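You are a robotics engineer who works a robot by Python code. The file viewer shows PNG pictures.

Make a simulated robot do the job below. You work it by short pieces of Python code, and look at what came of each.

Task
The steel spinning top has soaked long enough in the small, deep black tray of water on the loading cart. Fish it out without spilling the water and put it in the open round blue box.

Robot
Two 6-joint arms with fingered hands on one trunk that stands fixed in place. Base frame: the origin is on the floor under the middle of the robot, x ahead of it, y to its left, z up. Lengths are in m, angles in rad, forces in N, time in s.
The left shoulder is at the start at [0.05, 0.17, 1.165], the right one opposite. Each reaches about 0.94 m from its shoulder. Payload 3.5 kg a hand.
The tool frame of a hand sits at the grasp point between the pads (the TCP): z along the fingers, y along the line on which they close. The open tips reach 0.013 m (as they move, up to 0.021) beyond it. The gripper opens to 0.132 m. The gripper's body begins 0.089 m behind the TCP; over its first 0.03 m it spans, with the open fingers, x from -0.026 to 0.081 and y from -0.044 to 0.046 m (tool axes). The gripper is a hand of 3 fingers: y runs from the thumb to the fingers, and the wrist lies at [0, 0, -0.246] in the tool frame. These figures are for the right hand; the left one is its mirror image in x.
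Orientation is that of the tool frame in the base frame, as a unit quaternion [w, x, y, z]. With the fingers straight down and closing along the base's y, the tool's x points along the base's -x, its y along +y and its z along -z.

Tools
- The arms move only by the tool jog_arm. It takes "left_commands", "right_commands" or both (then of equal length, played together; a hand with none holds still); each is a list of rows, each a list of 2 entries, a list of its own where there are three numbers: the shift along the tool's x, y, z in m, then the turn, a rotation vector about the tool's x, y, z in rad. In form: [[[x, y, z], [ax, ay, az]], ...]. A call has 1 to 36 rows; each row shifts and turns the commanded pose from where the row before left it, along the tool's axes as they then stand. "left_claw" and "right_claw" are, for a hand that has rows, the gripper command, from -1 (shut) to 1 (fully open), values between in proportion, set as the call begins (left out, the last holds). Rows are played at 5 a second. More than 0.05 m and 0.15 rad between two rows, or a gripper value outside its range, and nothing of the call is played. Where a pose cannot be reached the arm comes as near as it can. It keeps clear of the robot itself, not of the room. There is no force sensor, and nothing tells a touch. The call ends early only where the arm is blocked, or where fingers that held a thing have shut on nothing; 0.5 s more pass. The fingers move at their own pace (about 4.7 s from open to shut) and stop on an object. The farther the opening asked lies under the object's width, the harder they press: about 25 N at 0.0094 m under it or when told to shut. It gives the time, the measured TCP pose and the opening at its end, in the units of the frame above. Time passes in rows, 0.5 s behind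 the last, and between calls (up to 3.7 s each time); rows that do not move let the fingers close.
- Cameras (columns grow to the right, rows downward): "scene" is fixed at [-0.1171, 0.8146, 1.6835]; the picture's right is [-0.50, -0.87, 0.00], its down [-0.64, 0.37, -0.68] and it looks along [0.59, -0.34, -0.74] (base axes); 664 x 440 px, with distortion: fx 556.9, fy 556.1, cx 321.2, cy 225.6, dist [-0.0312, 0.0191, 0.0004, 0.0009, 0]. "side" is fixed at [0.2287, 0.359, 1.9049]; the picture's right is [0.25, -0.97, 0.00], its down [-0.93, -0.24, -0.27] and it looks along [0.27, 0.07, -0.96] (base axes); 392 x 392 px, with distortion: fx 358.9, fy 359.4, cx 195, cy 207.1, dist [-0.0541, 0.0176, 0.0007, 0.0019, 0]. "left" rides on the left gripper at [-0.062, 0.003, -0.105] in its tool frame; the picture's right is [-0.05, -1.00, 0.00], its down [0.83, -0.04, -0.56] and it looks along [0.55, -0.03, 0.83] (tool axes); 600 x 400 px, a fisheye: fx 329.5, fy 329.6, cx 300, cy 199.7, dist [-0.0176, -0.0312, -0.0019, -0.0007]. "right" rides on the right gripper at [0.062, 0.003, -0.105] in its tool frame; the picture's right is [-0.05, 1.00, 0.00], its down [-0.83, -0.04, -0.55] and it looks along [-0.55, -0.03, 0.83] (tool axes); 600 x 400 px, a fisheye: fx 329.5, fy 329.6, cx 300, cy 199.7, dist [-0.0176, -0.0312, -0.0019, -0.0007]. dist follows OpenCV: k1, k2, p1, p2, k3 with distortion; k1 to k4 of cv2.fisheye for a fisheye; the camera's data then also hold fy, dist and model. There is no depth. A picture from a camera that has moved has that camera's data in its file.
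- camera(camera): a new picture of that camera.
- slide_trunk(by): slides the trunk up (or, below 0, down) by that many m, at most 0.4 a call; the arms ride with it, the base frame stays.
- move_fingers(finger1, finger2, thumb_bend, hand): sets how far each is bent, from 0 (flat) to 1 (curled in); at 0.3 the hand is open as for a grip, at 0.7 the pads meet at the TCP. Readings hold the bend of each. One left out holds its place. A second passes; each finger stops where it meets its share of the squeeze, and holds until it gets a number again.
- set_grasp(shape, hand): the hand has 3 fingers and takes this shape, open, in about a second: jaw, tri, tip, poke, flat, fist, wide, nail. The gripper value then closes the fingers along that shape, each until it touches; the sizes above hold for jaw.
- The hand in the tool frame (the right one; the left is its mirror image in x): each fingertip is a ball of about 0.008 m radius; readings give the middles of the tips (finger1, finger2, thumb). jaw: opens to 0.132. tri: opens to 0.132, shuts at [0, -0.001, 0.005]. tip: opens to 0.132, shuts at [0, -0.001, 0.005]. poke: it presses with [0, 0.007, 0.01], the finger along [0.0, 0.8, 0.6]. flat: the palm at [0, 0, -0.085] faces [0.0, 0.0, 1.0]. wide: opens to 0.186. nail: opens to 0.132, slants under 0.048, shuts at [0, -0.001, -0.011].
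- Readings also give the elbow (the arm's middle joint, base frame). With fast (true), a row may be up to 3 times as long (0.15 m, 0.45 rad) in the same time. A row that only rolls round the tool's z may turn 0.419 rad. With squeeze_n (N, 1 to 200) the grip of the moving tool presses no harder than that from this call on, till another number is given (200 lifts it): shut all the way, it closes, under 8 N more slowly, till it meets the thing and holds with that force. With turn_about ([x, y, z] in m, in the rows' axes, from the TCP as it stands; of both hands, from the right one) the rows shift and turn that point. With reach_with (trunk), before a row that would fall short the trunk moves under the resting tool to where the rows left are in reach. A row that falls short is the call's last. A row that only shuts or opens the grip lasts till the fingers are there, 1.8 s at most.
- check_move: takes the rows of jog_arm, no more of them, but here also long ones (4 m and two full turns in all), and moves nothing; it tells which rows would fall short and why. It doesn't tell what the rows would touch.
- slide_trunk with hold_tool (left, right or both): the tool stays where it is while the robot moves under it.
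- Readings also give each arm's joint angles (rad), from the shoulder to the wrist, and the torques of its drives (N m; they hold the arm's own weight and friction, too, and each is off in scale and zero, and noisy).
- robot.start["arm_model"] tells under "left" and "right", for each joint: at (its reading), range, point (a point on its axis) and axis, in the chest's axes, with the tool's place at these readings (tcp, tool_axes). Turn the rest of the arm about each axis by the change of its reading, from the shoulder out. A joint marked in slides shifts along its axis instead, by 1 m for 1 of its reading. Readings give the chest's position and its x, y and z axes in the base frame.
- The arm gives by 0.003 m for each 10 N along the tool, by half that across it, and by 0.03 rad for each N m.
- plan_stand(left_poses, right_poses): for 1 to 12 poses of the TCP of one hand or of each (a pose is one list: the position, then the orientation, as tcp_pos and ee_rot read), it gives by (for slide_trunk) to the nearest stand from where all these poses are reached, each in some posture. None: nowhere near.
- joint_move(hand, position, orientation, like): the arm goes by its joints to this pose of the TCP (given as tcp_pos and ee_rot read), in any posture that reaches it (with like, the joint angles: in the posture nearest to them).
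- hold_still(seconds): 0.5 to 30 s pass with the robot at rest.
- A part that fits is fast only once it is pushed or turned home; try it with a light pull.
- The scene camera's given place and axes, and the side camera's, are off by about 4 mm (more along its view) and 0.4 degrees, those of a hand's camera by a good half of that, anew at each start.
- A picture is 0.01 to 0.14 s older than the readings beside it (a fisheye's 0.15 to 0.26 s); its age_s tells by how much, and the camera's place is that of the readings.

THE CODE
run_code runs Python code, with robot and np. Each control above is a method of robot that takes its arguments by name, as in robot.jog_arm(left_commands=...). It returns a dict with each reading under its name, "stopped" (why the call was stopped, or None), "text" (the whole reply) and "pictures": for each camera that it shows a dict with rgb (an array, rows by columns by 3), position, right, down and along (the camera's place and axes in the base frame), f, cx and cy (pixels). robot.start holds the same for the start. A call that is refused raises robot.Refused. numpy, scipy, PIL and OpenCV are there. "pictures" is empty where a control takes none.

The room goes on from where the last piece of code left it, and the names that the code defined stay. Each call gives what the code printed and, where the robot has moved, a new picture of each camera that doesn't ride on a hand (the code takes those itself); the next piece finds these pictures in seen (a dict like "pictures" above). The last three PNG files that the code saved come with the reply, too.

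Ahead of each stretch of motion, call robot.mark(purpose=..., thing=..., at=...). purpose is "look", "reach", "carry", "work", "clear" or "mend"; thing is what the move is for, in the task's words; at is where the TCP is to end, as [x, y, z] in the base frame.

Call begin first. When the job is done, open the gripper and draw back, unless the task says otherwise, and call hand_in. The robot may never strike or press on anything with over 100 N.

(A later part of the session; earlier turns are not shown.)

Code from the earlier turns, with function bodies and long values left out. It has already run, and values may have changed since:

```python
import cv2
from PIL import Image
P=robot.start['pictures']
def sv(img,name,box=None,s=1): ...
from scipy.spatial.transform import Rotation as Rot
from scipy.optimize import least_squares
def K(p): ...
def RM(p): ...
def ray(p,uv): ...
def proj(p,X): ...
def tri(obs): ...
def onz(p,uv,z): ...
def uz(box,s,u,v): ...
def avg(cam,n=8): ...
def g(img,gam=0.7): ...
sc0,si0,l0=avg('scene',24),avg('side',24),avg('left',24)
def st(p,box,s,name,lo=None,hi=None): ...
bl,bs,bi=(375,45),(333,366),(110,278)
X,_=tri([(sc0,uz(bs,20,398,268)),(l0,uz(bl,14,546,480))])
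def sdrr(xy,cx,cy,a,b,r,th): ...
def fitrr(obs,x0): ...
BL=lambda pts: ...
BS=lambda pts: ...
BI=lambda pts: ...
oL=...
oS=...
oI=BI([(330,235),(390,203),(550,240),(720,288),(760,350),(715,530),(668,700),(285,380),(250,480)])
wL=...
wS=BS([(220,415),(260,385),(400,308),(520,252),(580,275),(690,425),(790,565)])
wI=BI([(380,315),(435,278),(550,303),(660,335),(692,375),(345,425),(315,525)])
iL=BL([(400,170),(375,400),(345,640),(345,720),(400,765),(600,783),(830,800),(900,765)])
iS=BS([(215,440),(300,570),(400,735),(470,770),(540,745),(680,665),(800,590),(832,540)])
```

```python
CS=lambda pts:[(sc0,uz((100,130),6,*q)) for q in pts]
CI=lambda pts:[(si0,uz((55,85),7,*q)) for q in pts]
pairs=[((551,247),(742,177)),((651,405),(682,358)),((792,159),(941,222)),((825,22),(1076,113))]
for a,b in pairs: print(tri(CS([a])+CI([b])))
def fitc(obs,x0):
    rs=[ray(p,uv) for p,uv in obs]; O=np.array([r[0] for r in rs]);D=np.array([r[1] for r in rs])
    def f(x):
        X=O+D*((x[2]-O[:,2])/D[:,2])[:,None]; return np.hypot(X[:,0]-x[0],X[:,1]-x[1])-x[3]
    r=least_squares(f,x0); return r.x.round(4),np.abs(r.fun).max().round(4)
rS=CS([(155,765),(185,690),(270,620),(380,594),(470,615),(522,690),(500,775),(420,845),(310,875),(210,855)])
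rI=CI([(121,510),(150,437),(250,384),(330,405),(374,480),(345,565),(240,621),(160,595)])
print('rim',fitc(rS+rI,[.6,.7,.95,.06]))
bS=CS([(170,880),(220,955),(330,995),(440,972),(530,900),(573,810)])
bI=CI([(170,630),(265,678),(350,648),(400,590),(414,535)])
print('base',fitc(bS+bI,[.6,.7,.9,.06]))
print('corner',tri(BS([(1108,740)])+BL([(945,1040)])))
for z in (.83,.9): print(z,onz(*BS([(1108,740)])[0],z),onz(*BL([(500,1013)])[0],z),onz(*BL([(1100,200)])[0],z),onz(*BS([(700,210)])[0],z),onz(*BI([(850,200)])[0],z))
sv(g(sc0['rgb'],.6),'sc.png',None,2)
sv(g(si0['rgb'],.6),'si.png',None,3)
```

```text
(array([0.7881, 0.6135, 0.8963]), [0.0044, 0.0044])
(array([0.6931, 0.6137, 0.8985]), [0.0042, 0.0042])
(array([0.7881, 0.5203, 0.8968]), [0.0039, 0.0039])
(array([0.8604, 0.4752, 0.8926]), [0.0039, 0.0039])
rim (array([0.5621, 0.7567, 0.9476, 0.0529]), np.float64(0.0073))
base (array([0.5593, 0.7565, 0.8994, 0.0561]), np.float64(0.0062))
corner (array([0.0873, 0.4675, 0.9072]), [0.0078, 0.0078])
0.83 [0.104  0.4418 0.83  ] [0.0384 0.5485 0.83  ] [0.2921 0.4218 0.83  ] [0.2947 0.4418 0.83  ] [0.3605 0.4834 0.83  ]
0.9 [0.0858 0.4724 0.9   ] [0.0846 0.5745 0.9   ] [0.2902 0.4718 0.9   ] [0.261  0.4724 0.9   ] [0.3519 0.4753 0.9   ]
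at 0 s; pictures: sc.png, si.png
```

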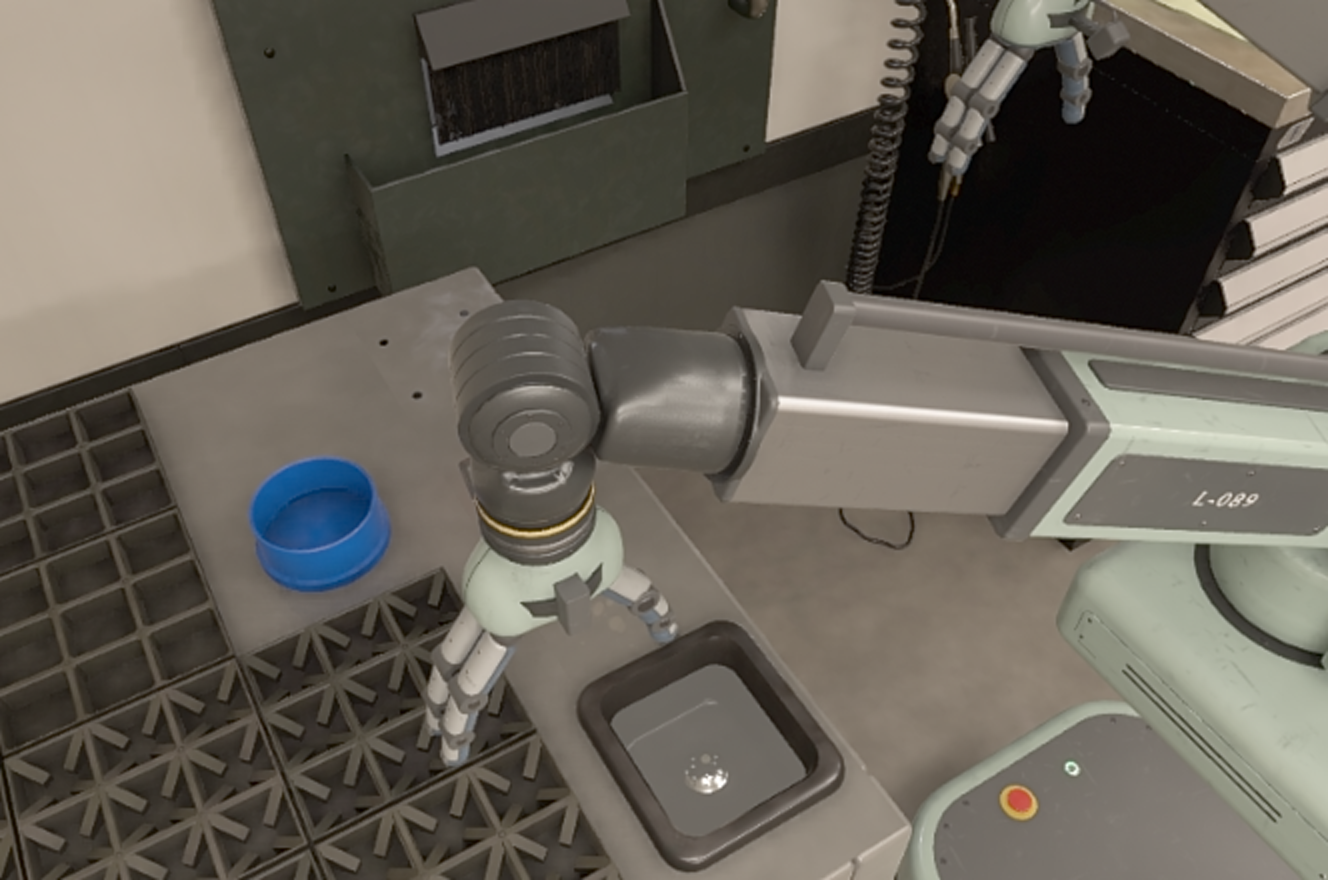

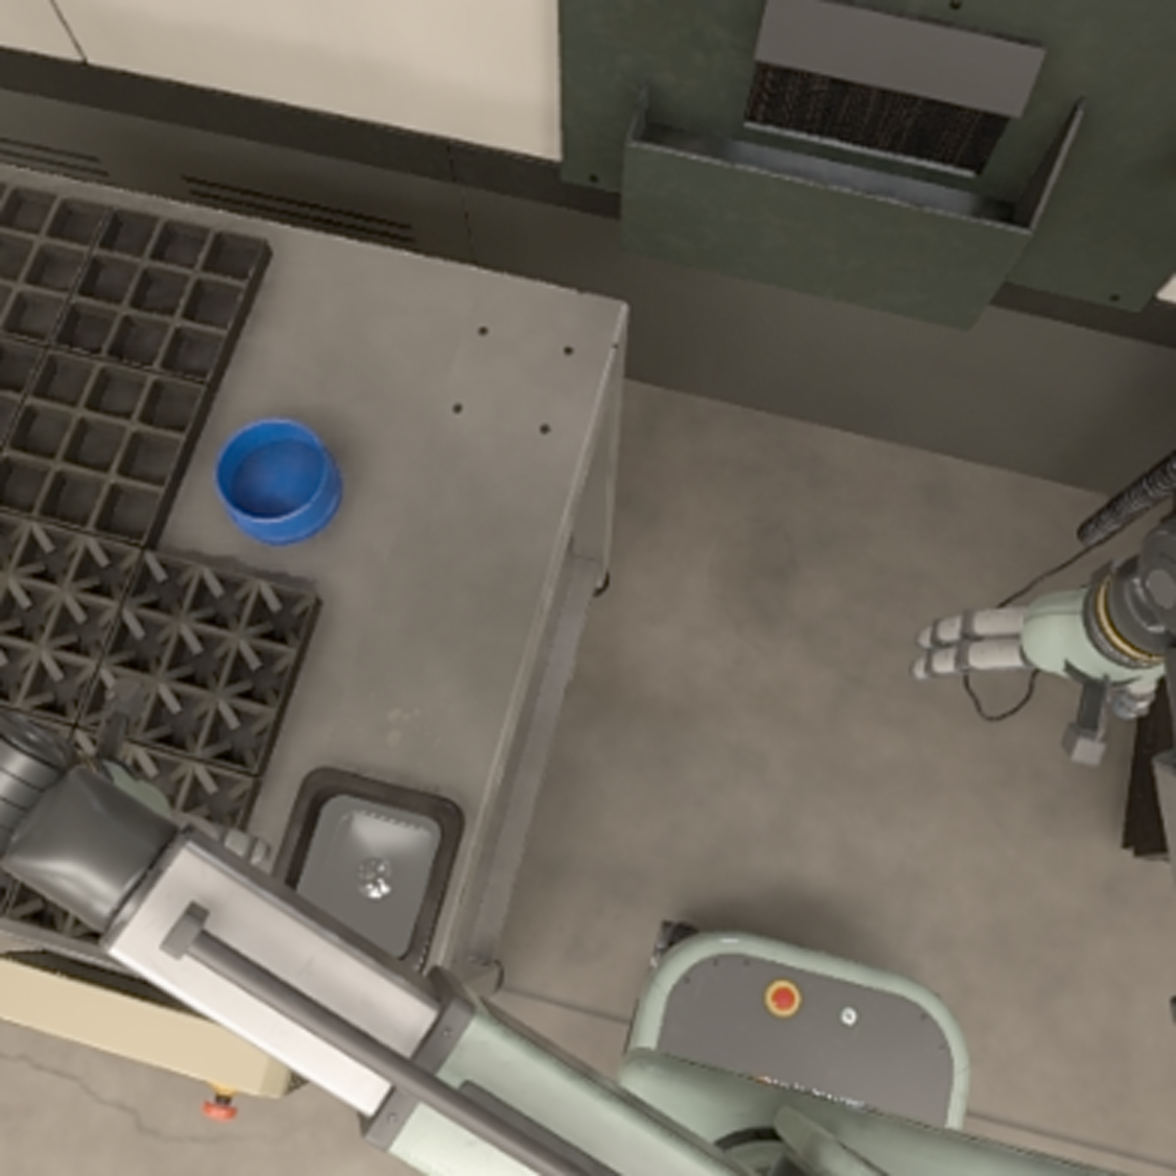

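```python
def onx(p,uv,x):
    o,d=ray(p,uv); return (o+d*(x-o[0])/d[0])
tcp=np.array(robot.start['left_tcp_pos'])
for n,q,dx in [('th mid',(1005,503),.01),('th dist',(988,397),.009),('f mid',(168,415),.022),('f dist',(208,312),.021)]:
    print(n,(onx(l0,(q[0]/2,q[1]/2),tcp[0]+dx)-tcp).round(4))
for n,q,dx in [('th mid',(320,70),-.01),('th dist',(372,133),-.009),('th tip',(368,160),0)]:
    print(n,(onx(*BS([q])[0],tcp[0]+dx)-tcp).round(4))
# floor fillet highlight
for z in (.81,.82,.825,.83,.835,.84,.85):
    print(z,[onz(*o,z)[:2] for o in BL([(470,117),(750,172)])+BS([(300,478),(480,373)])])
sv(g(sc0['rgb'],.6),'sc.png',(195,240,355,400),7)
sv(g(sc0['rgb'],.6),'si.png',(450,0,580,110),8)
sv(g(P['right']['rgb'],.6),'l.png',None,2)
```

```text
th mid [ 0.01   -0.0543  0.0504]
th dist [ 0.009  -0.0674  0.0217]
f mid [0.022  0.0511 0.0545]
f dist [0.021  0.0615 0.0266]
th mid [-0.01   -0.0593  0.0442]
th dist [-0.009  -0.0724  0.011 ]
th tip [ 0.     -0.0772 -0.0145]
0.81 [array([0.2732, 0.5885]), array([0.2726, 0.5159]), array([0.2875, 0.5838]), array([0.2904, 0.521 ])]
0.82 [array([0.2734, 0.591 ]), array([0.2728, 0.5203]), array([0.2828, 0.5865]), array([0.2858, 0.5244])]
0.825 [array([0.2735, 0.5922]), array([0.2729, 0.5225]), array([0.2805, 0.5878]), array([0.2834, 0.5261])]
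0.83 [array([0.2736, 0.5935]), array([0.273 , 0.5247]), array([0.2782, 0.5891]), array([0.2811, 0.5277])]
0.835 [array([0.2737, 0.5947]), array([0.2732, 0.5268]), array([0.2759, 0.5904]), array([0.2788, 0.5294])]
0.84 [array([0.2739, 0.596 ]), array([0.2733, 0.529 ]), array([0.2736, 0.5918]), array([0.2764, 0.5311])]
0.85 [array([0.2741, 0.5985]), array([0.2735, 0.5334]), array([0.2689, 0.5944]), array([0.2718, 0.5345])]
at 0 s; pictures: sc.png, si.png, l.png
```

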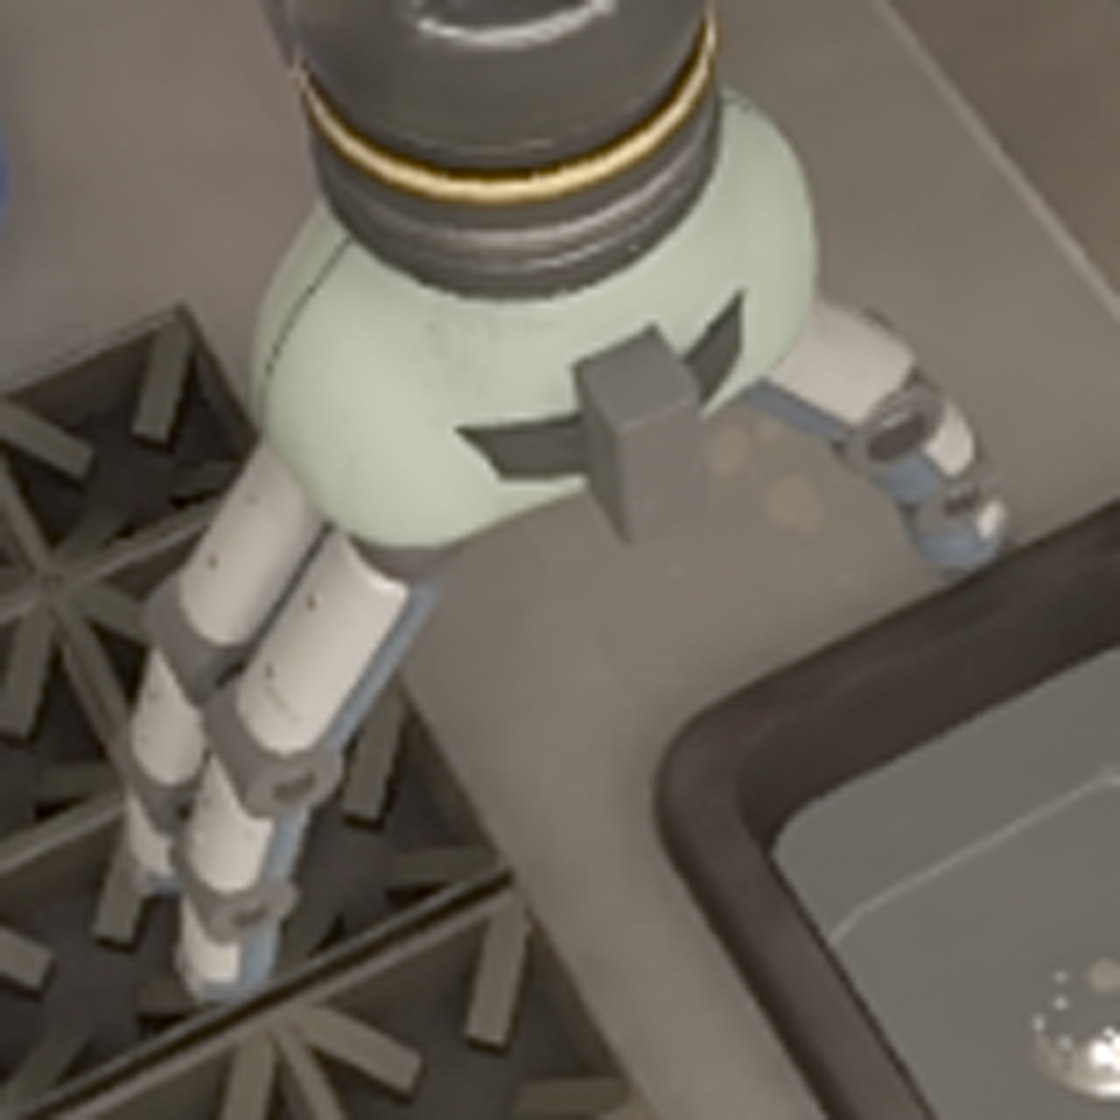

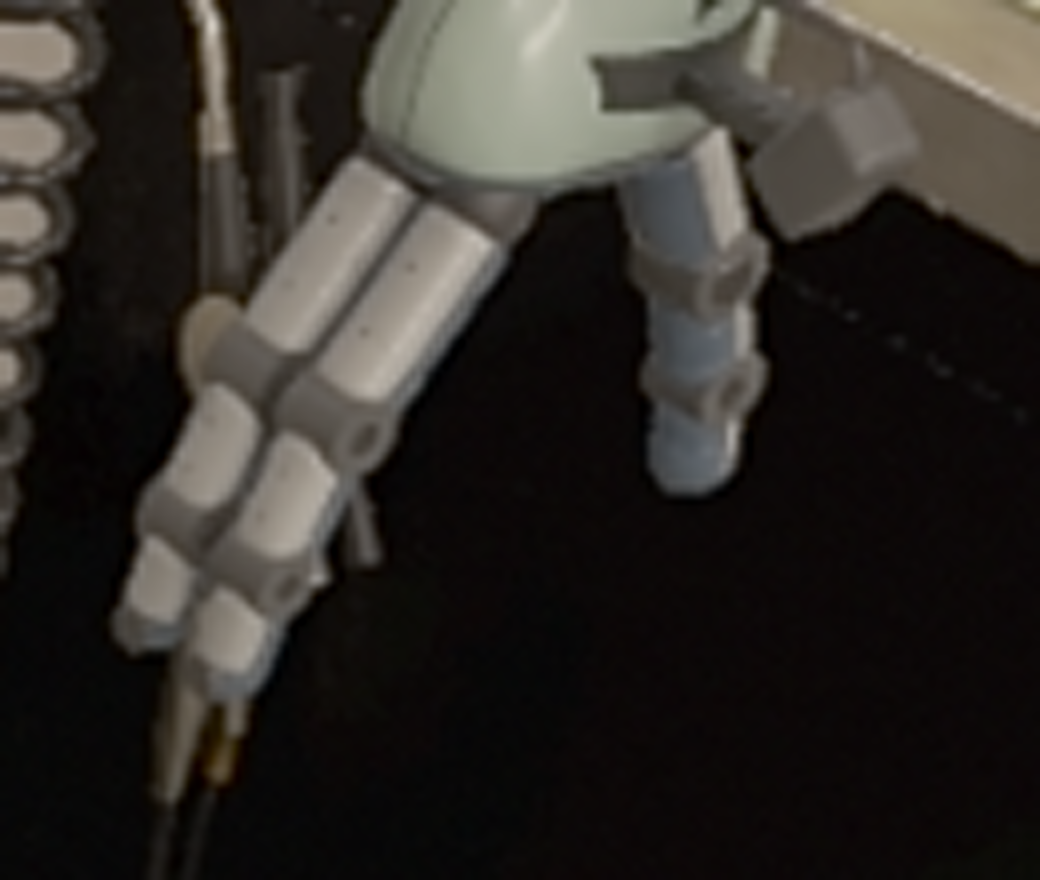

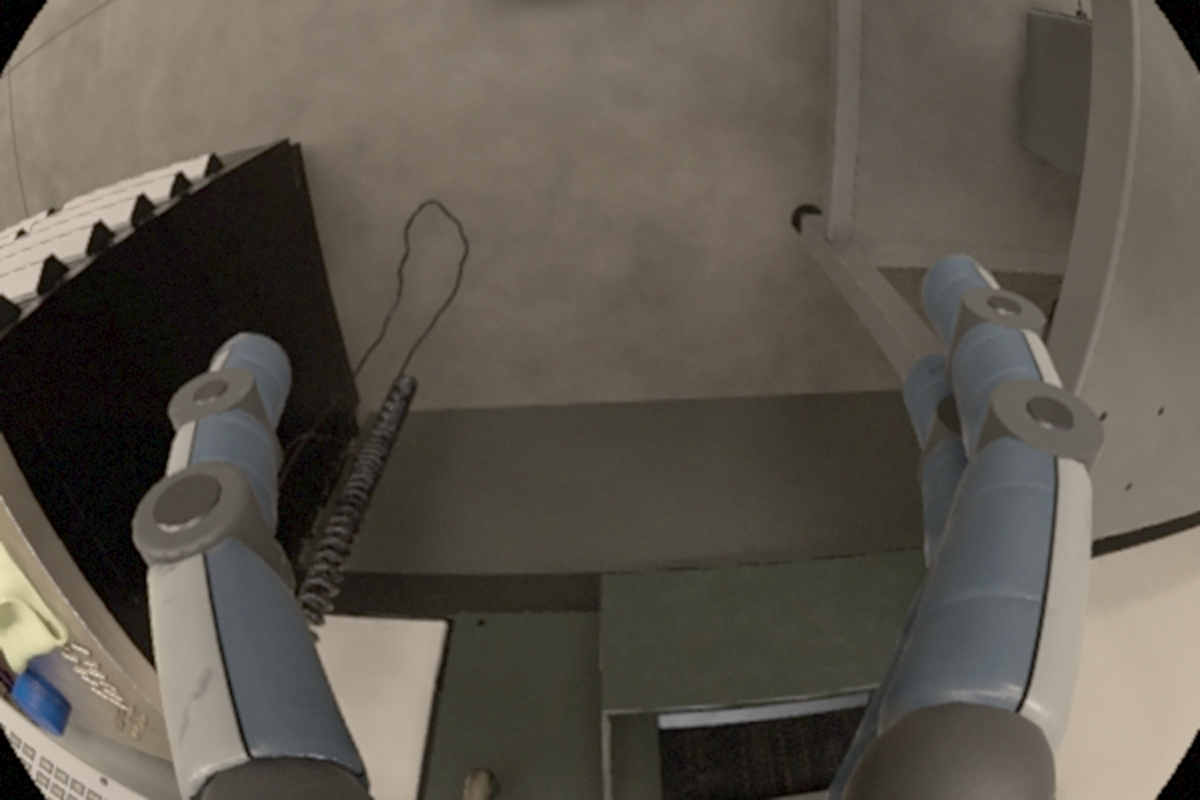

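```python
R0=np.diag([-1.,1,-1])
def Ry(yaw): return Rot.from_euler('z',yaw).as_matrix()@R0
def q2R(q): return Rot.from_quat([q[1],q[2],q[3],q[0]]).as_matrix()
cmd=[np.array(robot.start['left_tcp_pos']),q2R(robot.start['left_ee_rot'])]
def rows_for(poses,start=None):
    p,R=start or cmd; out=[]
    for p2,R2 in poses:
        out.append([(R.T@(np.array(p2)-p)).tolist(),Rot.from_matrix(R.T@R2).as_rotvec().tolist()]); p,R=np.array(p2),R2
    return out
def show(r):
    for k in ('stopped','time','left_tcp_pos','left_ee_rot','left_finger_gap','left_bend','left_fingertips','left_joint angles','left_joint torques','chest position'): print(k,r.get(k))
def play(poses,**kw):
    global last
    r=robot.jog_arm(left_commands=rows_for(poses),**kw); cmd[0],cmd[1]=np.array(poses[-1][0]),poses[-1][1]; last=r; show(r); return r
YAW=np.radians(-52)
print(robot.check_move(left_commands=rows_for([([.219,.562,.96],Ry(YAW)),([.219,.562,.92],Ry(YAW)),([.219,.562,.85],Ry(YAW)),([.219,.562,1.0],Ry(YAW)),([.56,.755,1.0],Ry(YAW-.3)),([.56,.755,.925],Ry(YAW-.3))]))['text'])
```

```text
left hand would fall short: row 5, 6 (row 5: joint 3 at its end (1 is at the shoulder); short by 0.09 m and 0.07 rad; no clear posture reaches the last pose from here; with reach_with the robot looks for a place from which the rows are in reach)
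left fingertips at the last pose, as now bent (base frame): [[0.632, 0.769, 0.92], [0.624, 0.792, 0.92], [0.489, 0.728, 0.922]]
at 0 s; pictures: scene, side
```

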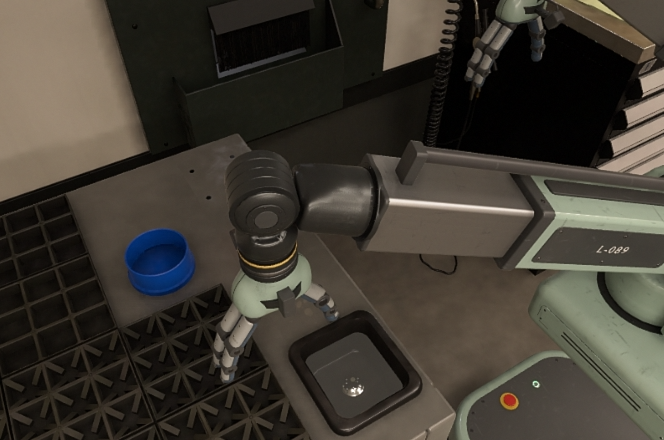

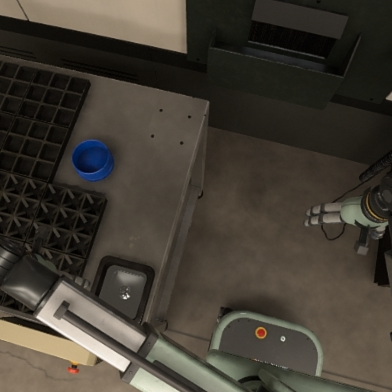

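```python
YAW=np.radians(50)
def Rt(t,yaw=YAW,az=np.radians(49)):
    ax=np.array([np.sin(az),-np.cos(az),0.])
    return Rot.from_rotvec(ax*t).as_matrix()@Ry(yaw)
T=np.radians(21)
print(Rt(T)[:,2])
print(robot.check_move(left_commands=rows_for([([.219,.562,.96],Ry(YAW)),([.219,.562,.92],Ry(YAW)),([.219,.562,.845],Ry(YAW)),([.219,.562,.98],Ry(YAW)),([.54,.732,1.0],Rt(T)),([.562,.757,.92],Rt(T))]))['text'])
```

```text
[ 0.23511053  0.27046372 -0.93358043]
every row is in reach
left fingertips at the last pose, as now bent (base frame): [[0.513, 0.814, 0.919], [0.498, 0.797, 0.911], [0.619, 0.709, 0.917]]
at 0 s; pictures: scene, side
```

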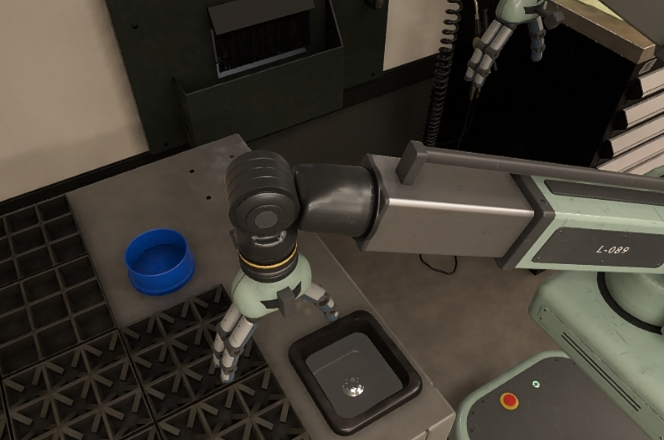

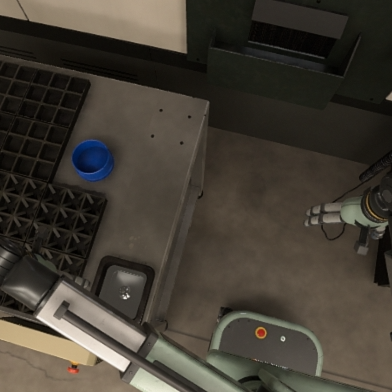

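```python
from math import comb
def bez(Ps,t):
    n=len(Ps)-1; return sum(comb(n,i)*t**i*(1-t)**(n-i)*np.array(p) for i,p in enumerate(Ps))
def sm(t): return t*t*(3-2*t)
def slerp(Ra,Rb,t): return Ra@Rot.from_rotvec(Rot.from_matrix(Ra.T@Rb).as_rotvec()*t).as_matrix()
robot.mark(purpose='reach',thing='steel spinning top',at=[.219,.562,.855])
N=14
poses=[(bez([cmd[0],[.219,.562,1.05],[.219,.562,.945]],sm(i/N)),slerp(cmd[1],Ry(YAW),sm(i/N))) for i in range(1,N+1)]
r1=play(poses,left_claw=-0.12)
l1=avg('left',16)
sv(g(l1['rgb'],.6),'l.png',None,2)
c=proj(l1,[.219,.562,.85])[0].astype(int); print(c)
b1=(c[0]-45,max(0,c[1]-45),c[0]+45,c[1]+45); print(b1)
sv(g(l1['rgb'],.7),'l2.png',b1,10)
st(l1,b1,10,'l3.png',20,25)
```

```text
stopped None
time 4.1
left_tcp_pos [0.216, 0.5608, 0.9474]
left_ee_rot [0.0, -0.423, 0.906, 0.0]
left_finger_gap 0.0575
left_bend [0.53, 0.53, 0.52]
left_fingertips [[-0.012, 0.0356, 0.0049], [0.0126, 0.0353, 0.0047], [0.0003, -0.0385, 0.0036]]
left_joint angles [1.166, 1.639, 0.0, 0.007, 0.0, -1.641, 1.278]
left_joint torques [-1.1, 10.08, 0.28, 1.79, -0.02, -0.04, 0.06]
chest position [0.0003, 0.0012, 1.1658]
[301 101]
(np.int64(256), np.int64(56), np.int64(346), np.int64(146))
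at 4 s; pictures: scene, side, l.png, l2.png, l3.png
```

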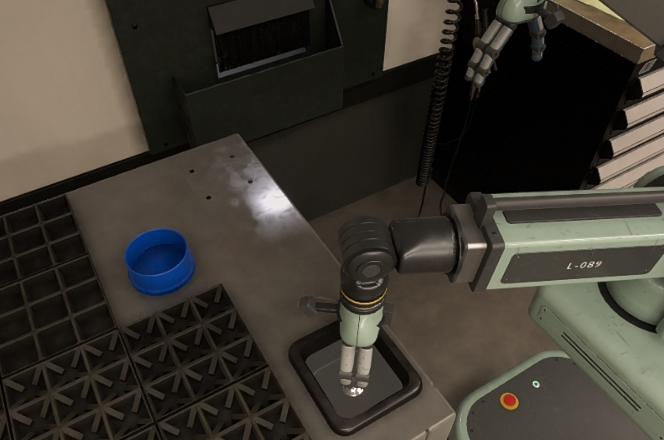

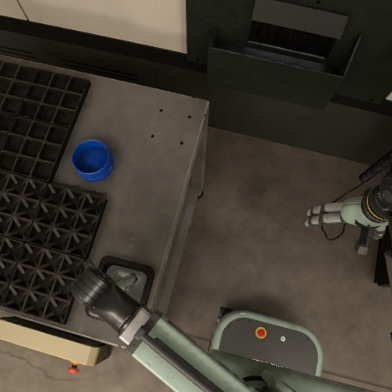

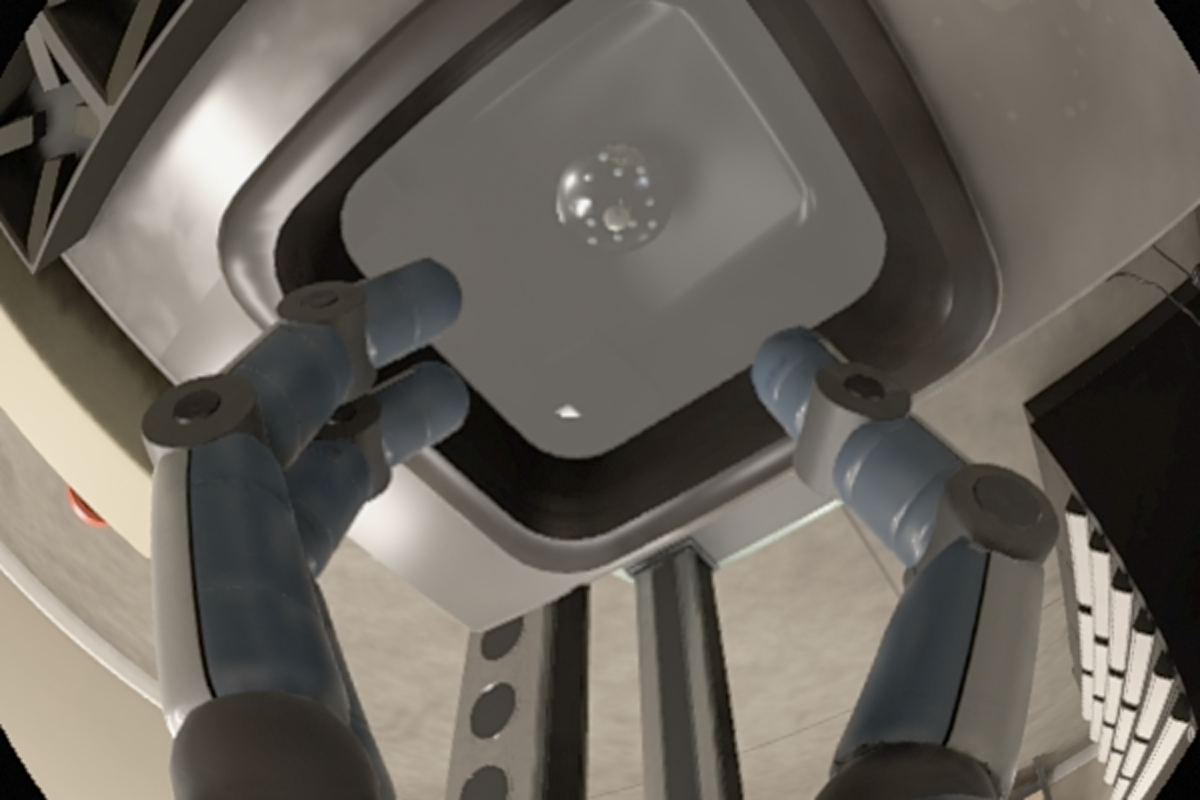

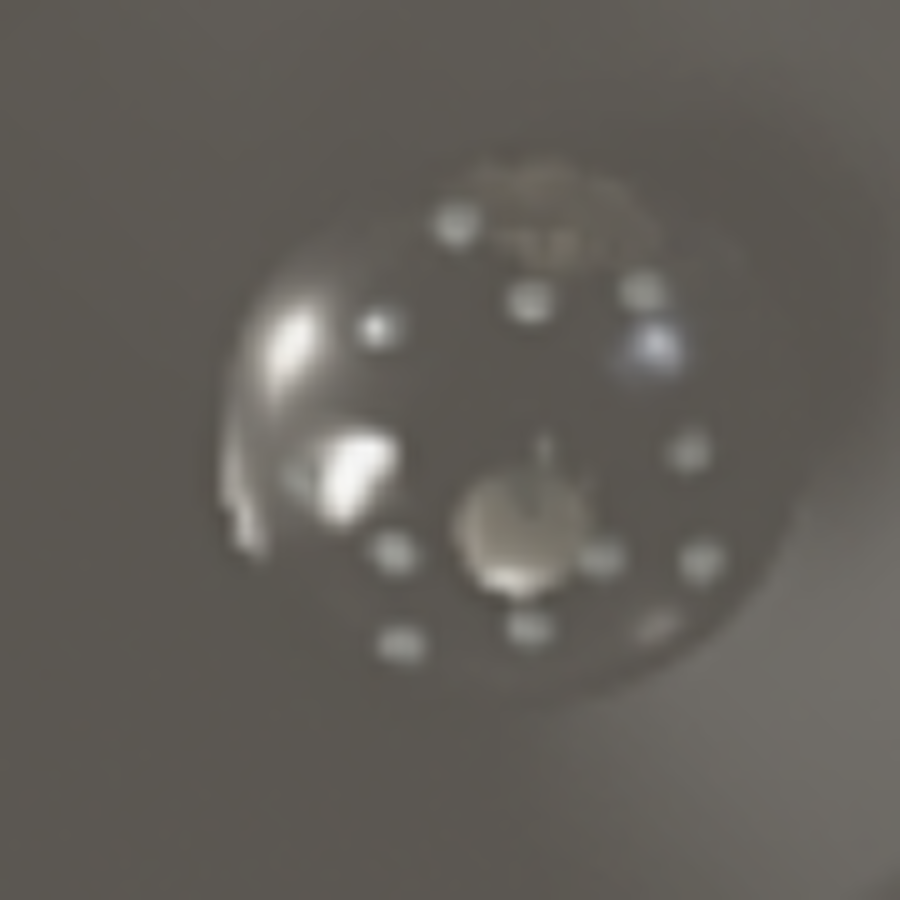

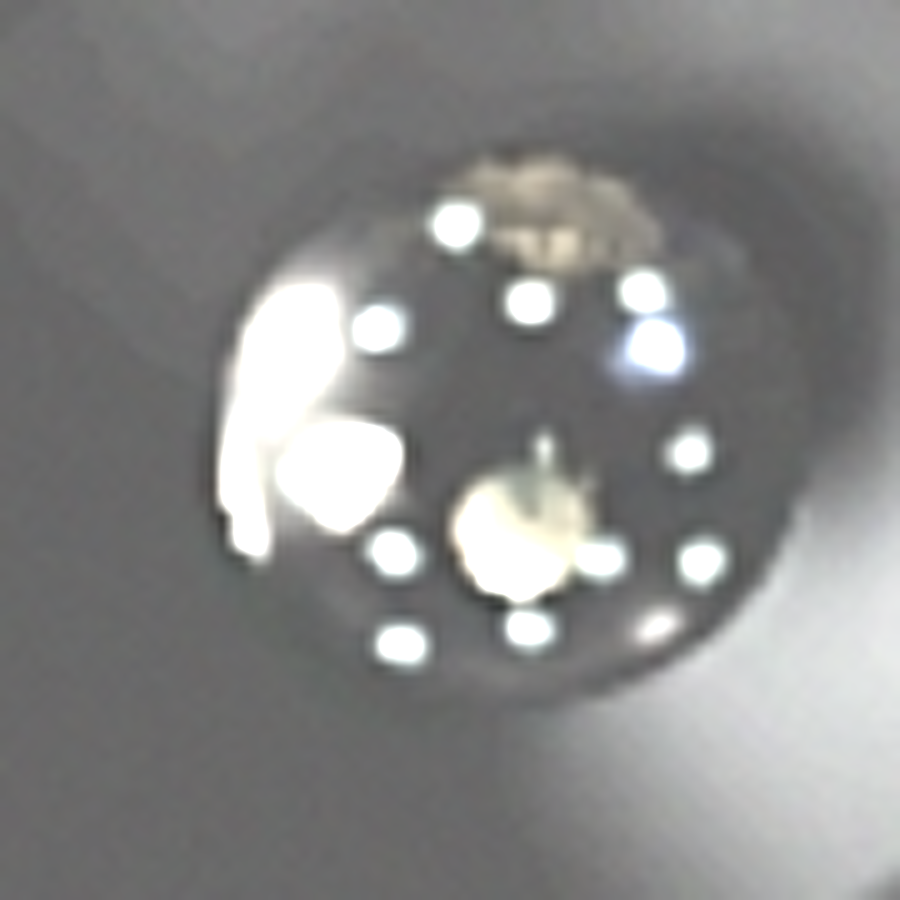

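```python
AM=robot.start['arm_model']['left']
def fk(r):
    q=np.array(r['left_joint angles'])-AM['at']; p=np.array(AM['tcp']); R=np.array(AM['tool_axes']).T
    for i in range(6,-1,-1):
        a=np.array(AM['axis'][i]); o=np.array(AM['point'][i])
        if not a.any(): continue
        if AM['slides'][i]: p=p+a*q[i]
        else:
            M=Rot.from_rotvec(a/np.linalg.norm(a)*q[i]).as_matrix(); p=o+M@(p-o); R=M@R
    C=np.array(r['chest axes']).T
    return (np.array(r['chest position'])+C@p).round(4),C@R
print(fk(robot.start)[0],fk(r1)[0])
co=np.array([-.062,.003,-.105])
print(l0['position']-R0@co,l1['position']-Ry(YAW)@co)
A1=lambda q:(l1,uz(b1,10,*q)); A0=lambda q:(l0,uz(bl,14,*q)); AS=lambda q:(sc0,uz(bs,20,*q))
print('stem',tri([A1((523,530)),A0((546,482))]),tri([A1((523,530)),AS((398,268))]),tri([A1((523,530)),A0((546,482)),AS((398,268))]))
print('body',tri([A1((518,428)),A0((455,420))]),tri([A1((518,428)),AS((405,420))]))
bub=[(457,224),(378,328),(530,302),(643,292),(690,452),(702,562),(602,557),(530,628),(401,645),(394,552)]
for q in bub:
    print(q,[(z,((proj(l0,onz(*A1(q),z))[0]-bl+.5)*14).astype(int).tolist(),((proj(sc0,onz(*A1(q),z))[0]-bs+.5)*20).astype(int).tolist()) for z in (.845,.855,.865)])
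def tool_pt(p,uv,xt,R):
    o,d=ray(p,uv); d=R.T@d; return (co+d*(xt-co[0])/d[0]).round(4)
for n,q,xt in [('th mid',(1003,498),-.011),('th dist',(862,385),-.010),('f mid',(197,405),-.022),('f mid out',(141,425),-.021),('th mid out',(1059,520),-.010),('f dist',(320,298),-.021),('f tip',(425,295),-.012),('f2 tip',(435,398),.012),('th tip',(795,368),0)]:
    print(n,tool_pt(l1,(q[0]/2-.25,q[1]/2-.25),xt,Ry(YAW)))
```

```text
[0.2207 0.6819 1.0954] [0.2181 0.5613 0.9494]
[0.2198 0.6825 1.0939] [0.2170453  0.56187688 0.9478    ]
stem (array([0.216 , 0.5535, 0.8417]), [0.0015, 0.0015]) (array([0.2215, 0.5603, 0.864 ]), [0.0008, 0.0008]) (array([0.2205, 0.5615, 0.8659]), [0.0019, 0.0018, 0.0004])
body (array([0.2161, 0.5538, 0.818 ]), [0.0017, 0.0017]) (array([0.2209, 0.5589, 0.837 ]), [0.0007, 0.0007])
(457, 224) [(0.845, [349, 308], [221, 392]), (0.855, [365, 313], [197, 332]), (0.865, [382, 319], [173, 271])]
(378, 328) [(0.845, [365, 409], [300, 459]), (0.855, [381, 412], [273, 396]), (0.865, [398, 416], [246, 332])]
(530, 302) [(0.845, [433, 313], [290, 346]), (0.855, [448, 318], [264, 288]), (0.865, [462, 323], [236, 229])]
(643, 292) [(0.845, [488, 246], [290, 264]), (0.855, [500, 252], [262, 210]), (0.865, [514, 259], [235, 154])]
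(690, 452) [(0.845, [603, 313], [426, 243]), (0.855, [614, 318], [394, 189]), (0.865, [624, 323], [361, 135])]
(702, 562) [(0.845, [673, 370], [521, 242]), (0.855, [682, 374], [484, 188]), (0.865, [690, 377], [447, 133])]
(602, 557) [(0.845, [615, 422], [510, 316]), (0.855, [626, 425], [475, 259]), (0.865, [636, 428], [439, 201])]
(530, 628) [(0.845, [617, 503], [569, 375]), (0.855, [626, 503], [529, 316]), (0.865, [637, 505], [491, 256])]
(401, 645) [(0.845, [556, 584], [576, 475]), (0.855, [566, 583], [537, 412]), (0.865, [578, 582], [498, 347])]
(394, 552) [(0.845, [499, 532], [493, 470]), (0.855, [512, 532], [458, 407]), (0.865, [525, 533], [422, 343])]
th mid [-0.011  -0.0547 -0.0489]
th dist [-0.01   -0.0422 -0.0199]
f mid [-0.022   0.0485 -0.0499]
f mid out [-0.021   0.0561 -0.0533]
th mid out [-0.01   -0.0643 -0.0529]
f dist [-0.021   0.0437 -0.0192]
f tip [-0.012   0.0322  0.0013]
f2 tip [0.012  0.0328 0.0036]
th tip [ 0.     -0.0381  0.0014]
at 4 s; pictures: none, as the robot has not moved
```

```python
sc1,si1=avg('scene',12),avg('side',12)
cams={'l0':l0,'l1':l1,'sc':sc0,'si':si0}
handR={'l0':q2R(robot.start['left_ee_rot']),'l1':q2R(r1['left_ee_rot'])}
u1=lambda q:('l1',uz(b1,10,*q)); u0=lambda q:('l0',uz(bl,14,*q)); us=lambda q:('sc',uz(bs,20,*q))
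tracks=[[u1((523,530)),u0((546,482)),us((398,268))],
[u1((457,224)),u0((318,345)),us((207,402))],[u1((378,328)),us((283,458))],[u1((530,302)),u0((400,351)),us((270,345))],
[u1((643,292)),u0((455,275)),us((270,270))],[u1((690,452)),u0((571,343))],[u1((702,562)),u0((637,398)),us((498,249))],
[u1((602,557)),us((487,313))],[u1((401,645)),u0((522,613))],[u1((394,552)),u0((467,563))]]
for a,b in pairs[:3]: tracks.append([('sc',CS([a])[0][1]),('si',CI([b])[0][1])])
tracks.append([('sc',BS([(232,130)])[0][1]),('si',BI([(570,125)])[0][1])])
def tipsW(r,h='left',p=None):
    return (np.array(r[h+'_tcp_pos']) if p is None else p)+np.array(r[h+'_fingertips'])@q2R(r[h+'_ee_rot']).T
t0=tipsW(robot.start); tr=tipsW(robot.start,'right')
known=[('sc',uz((195,240),7,955,535),t0[2],1.),('sc',uz((195,240),7,225,960),t0[1],1.),
('sc',uz((450,0),8,690,455),tr[2],1.),('sc',uz((450,0),8,228,660),tr[0],1.),('sc',uz((450,0),8,152,612),tr[1],1.),
('si',uz((0,0),3,927,638),tr[1],1.),('si',uz((0,0),3,922,667),tr[0],1.)]
h2=lambda q:(q[0]/2-.25,q[1]/2-.25)
intool=[('l1',h2((424,296)),[-.0122,.0355,.005]),('l1',h2((436,397)),[.0122,.0355,.005]),('l1',h2((793,368)),[0,-.0385,.004]),
('l0',h2((254,297)),[-.0122,.074,.005]),('l0',h2((277,390)),[.0122,.074,.005]),('l0',h2((947,377)),[0,-.0748,.004])]
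def adj(p,dp,dr):
    q=dict(p); M=Rot.from_rotvec(dr).as_matrix(); q['position']=p['position']+dp
    for k in ('right','down','along'): q[k]=M@p[k]
    return q
def bundle():
    hs=list(handR); n0=18+6*len(hs)
    def build(x,noise=True):
        C={'sc':adj(cams['sc'],x[0:3],x[3:6]),'si':adj(cams['si'],x[6:9],x[9:12])}
        for i,h in enumerate(hs):
            e=x[18+6*i:24+6*i]*noise; C[h]=adj(cams[h],handR[h]@x[12:15]+e[:3],handR[h]@x[15:18]+e[3:])
        return C
    sig=np.array(([.004]*3+[.006]*3)*2+[.002]*3+[.0035]*3+([.001]*3+[.002]*3)*len(hs))
    X0=np.array([tri([(cams[c],uv) for c,uv in t])[0] for t in tracks])
    def f(x):
        C=build(x); Cn=build(x,False); X=x[n0:].reshape(-1,3); r=[x[:n0]/sig]
        for t,Xi in zip(tracks,X):
            for c,uv in t: r.append((proj(C[c],Xi)[0]-uv)/.3)
        for c,uv,W,s in known: r.append((proj(C[c],W)[0]-uv)/s)
        for c,uv,Pt in intool: r.append((proj(Cn[c],cams[c]['position']+handR[c]@(np.array(Pt)-co))[0]-uv)/2.5)
        return np.concatenate(r)
    s=least_squares(f,np.r_[np.zeros(n0),X0.ravel()],x_scale=.003)
    print('cost',s.cost); print(s.x[:n0].reshape(-1,6).round(4)); return build(s.x),s.x[n0:].reshape(-1,3),s.x
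np.set_printoptions(suppress=True)
C,X,xs=bundle(); print(X.round(4))
print('r from stem',np.hypot(*(X[1:10,:2]-X[0,:2]).T).round(4))
re=lambda obs,k:[(C[k],uv) for _,uv in obs]
w1=[(C['l1'],h2(q)) for q in [(560,8),(450,90),(350,185),(342,225),(360,268),(450,365),(530,440),(580,458),(630,445),(740,383),(840,312),(882,265),(880,215),(820,110),(755,10)]]
print('water',fitrr(re(wL,'l0')+re(wS,'sc')+re(wI[:3]+wI[5:],'si')+w1,[.22,.56,.07,.06,.02,0,.88]))
o1=[(C['l1'],h2(q)) for q in [(420,5),(320,95),(232,200),(218,245),(245,310),(440,505),(520,562),(575,573),(640,555),(780,478),(940,380),(995,320),(998,260),(940,120),(875,10)]]
print('outer',fitrr(re(oL,'l0')+re(oS,'sc')+re(oI,'si')+o1,[.22,.56,.09,.08,.02,0,.9]))
print('rim',fitc(re(rS,'sc')+re(rI,'si'),[.6,.7,.95,.06]),'base',fitc(re(bS,'sc')+re(bI,'si'),[.6,.7,.9,.06]))
e1=[(C['l1'],uz(b1,10,*q)) for q in [(218,450),(245,315),(350,208),(530,152),(735,245),(812,430),(785,545),(690,655),(540,705),(250,565)]]
e0=[(C['l0'],uz(bl,14,*q)) for q in [(228,460),(275,300),(395,202),(620,268),(686,430),(645,555),(365,640),(280,565)]]
es=[(C['sc'],uz(bs,20,*q)) for q in [(185,480),(240,565),(410,622),(550,555),(628,420),(186,400)]]
print('body',fitc(e1+e0+es,[.22,.56,.84,.018]))
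```

```text
cost 10.78917224986374
[[ 0.0002  0.0009  0.0026  0.0031 -0.0047 -0.0062]
 [-0.0007 -0.0016  0.0002 -0.0038  0.0018  0.0009]
 [-0.0026  0.0016 -0.0026  0.0009 -0.0012  0.0004]
 [ 0.0003 -0.0007  0.0002 -0.0012 -0.0005  0.    ]
 [-0.0002 -0.0002  0.0002 -0.0001  0.0003  0.0003]]
[[0.2226 0.5635 0.8705]
 [0.2282 0.5773 0.8522]
 [0.2204 0.5751 0.8534]
 [0.229  0.571  0.854 ]
 [0.2351 0.567  0.8528]
 [0.2312 0.5566 0.8527]
 [0.2274 0.5499 0.8523]
 [0.2226 0.5544 0.8537]
 [0.2082 0.5568 0.8521]
 [0.2119 0.5624 0.8526]
 [0.7835 0.6094 0.9045]
 [0.6901 0.61   0.9054]
 [0.7837 0.5167 0.9044]
 [0.349  0.5718 0.9063]]
r from stem [0.0149 0.0118 0.0098 0.0129 0.011  0.0144 0.0091 0.0158 0.0108]
water (array([0.2227, 0.5633, 0.065 , 0.0585, 0.0213, 0.0044, 0.8857]), np.float64(0.0025))
outer (array([0.2223, 0.5627, 0.0866, 0.0795, 0.026 , 0.0008, 0.9098]), np.float64(0.003))
rim (array([0.56  , 0.7522, 0.9557, 0.0524]), np.float64(0.002)) base (array([0.56  , 0.7526, 0.9089, 0.0586]), np.float64(0.0014))
body (array([0.2221, 0.563 , 0.8486, 0.0191]), np.float64(0.002))
at 4 s; pictures: none, as the robot has not moved
```

```python
f1=[(C['l1'],h2(q)) for q in [(490,108),(560,57),(620,18),(700,38),(745,100),(790,170)]]
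f0=re(BL([(470,117),(600,140),(750,172)]),'l0'); fs=re(BS([(300,478),(400,420),(480,373)]),'sc'); fi=re(BI([(490,327),(570,348),(640,365),(415,380),(398,440)]),'si')
for z in (.83,.835,.84,.845):
    print(z,[(onz(*o,z)[:2]-[.2225,.563]).round(3).tolist() for o in (f1[1],f1[4],f0[1],fs[1],fi[1],fi[3])])
def camtcp(p,r): return p['position']-q2R(r['left_ee_rot'])@co
off=cmd[0]-camtcp(l1,r1); print(off)
tg=np.array([.2223,.563,.856])+off*[1,1,.7]
robot.mark(purpose='reach',thing='steel spinning top',at=[.222,.563,.851])
N=13
p0=cmd[0].copy()
poses=[(np.r_[p0[:2]+(tg-p0)[:2]*sm(min(1,i/4)),p0[2]+(tg-p0)[2]*(.5*sm(i/N)+.5*i/N)],Ry(YAW)) for i in range(1,N+1)]
r2=play(poses)
l2=avg('left',16); print(camtcp(l2,r2),fk(r2)[0])
sv(g(l2['rgb'],.6),'l.png',None,2)
c=proj(l2,[.222,.563,.855])[0].astype(int)
b2=(int(c[0]-75),int(c[1]-75),int(c[0]+75),int(c[1]+75)); print(b2)
sv(g(l2['rgb'],.7),'l2.png',b2,6)
st(l2,b2,6,'l3.png',15,25)
```

```text
0.83 [[0.013, 0.047], [0.055, -0.001], [0.054, -0.001], [0.061, -0.008], [0.056, 0.001], [0.03, 0.053]]
0.835 [[0.013, 0.047], [0.054, -0.0], [0.054, 0.001], [0.059, -0.006], [0.056, -0.0], [0.03, 0.052]]
0.84 [[0.014, 0.048], [0.054, 0.001], [0.055, 0.002], [0.057, -0.005], [0.056, -0.001], [0.03, 0.051]]
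0.845 [[0.014, 0.048], [0.053, 0.002], [0.055, 0.004], [0.055, -0.003], [0.055, -0.002], [0.03, 0.05]]
[ 0.00190762  0.00015886 -0.0028    ]
stopped None
time 7.1
left_tcp_pos [0.2241, 0.5623, 0.8564]
left_ee_rot [0.0, -0.423, 0.906, 0.0]
left_finger_gap 0.0575
left_bend [0.53, 0.53, 0.52]
left_fingertips [[-0.012, 0.0356, 0.0049], [0.0126, 0.0353, 0.0047], [0.0003, -0.0385, 0.0036]]
left_joint angles [1.154, 1.428, 0.0, 0.014, 0.0, -1.429, 1.29]
left_joint torques [-0.53, 9.23, 0.11, -2.99, -0.01, 0.12, -0.01]
chest position [0.0003, 0.0012, 1.1659]
[0.22329238 0.56324114 0.8562    ] [0.2244 0.5628 0.8586]
(221, 106, 371, 256)
at 7 s; pictures: scene, side, l.png, l2.png, l3.png
```

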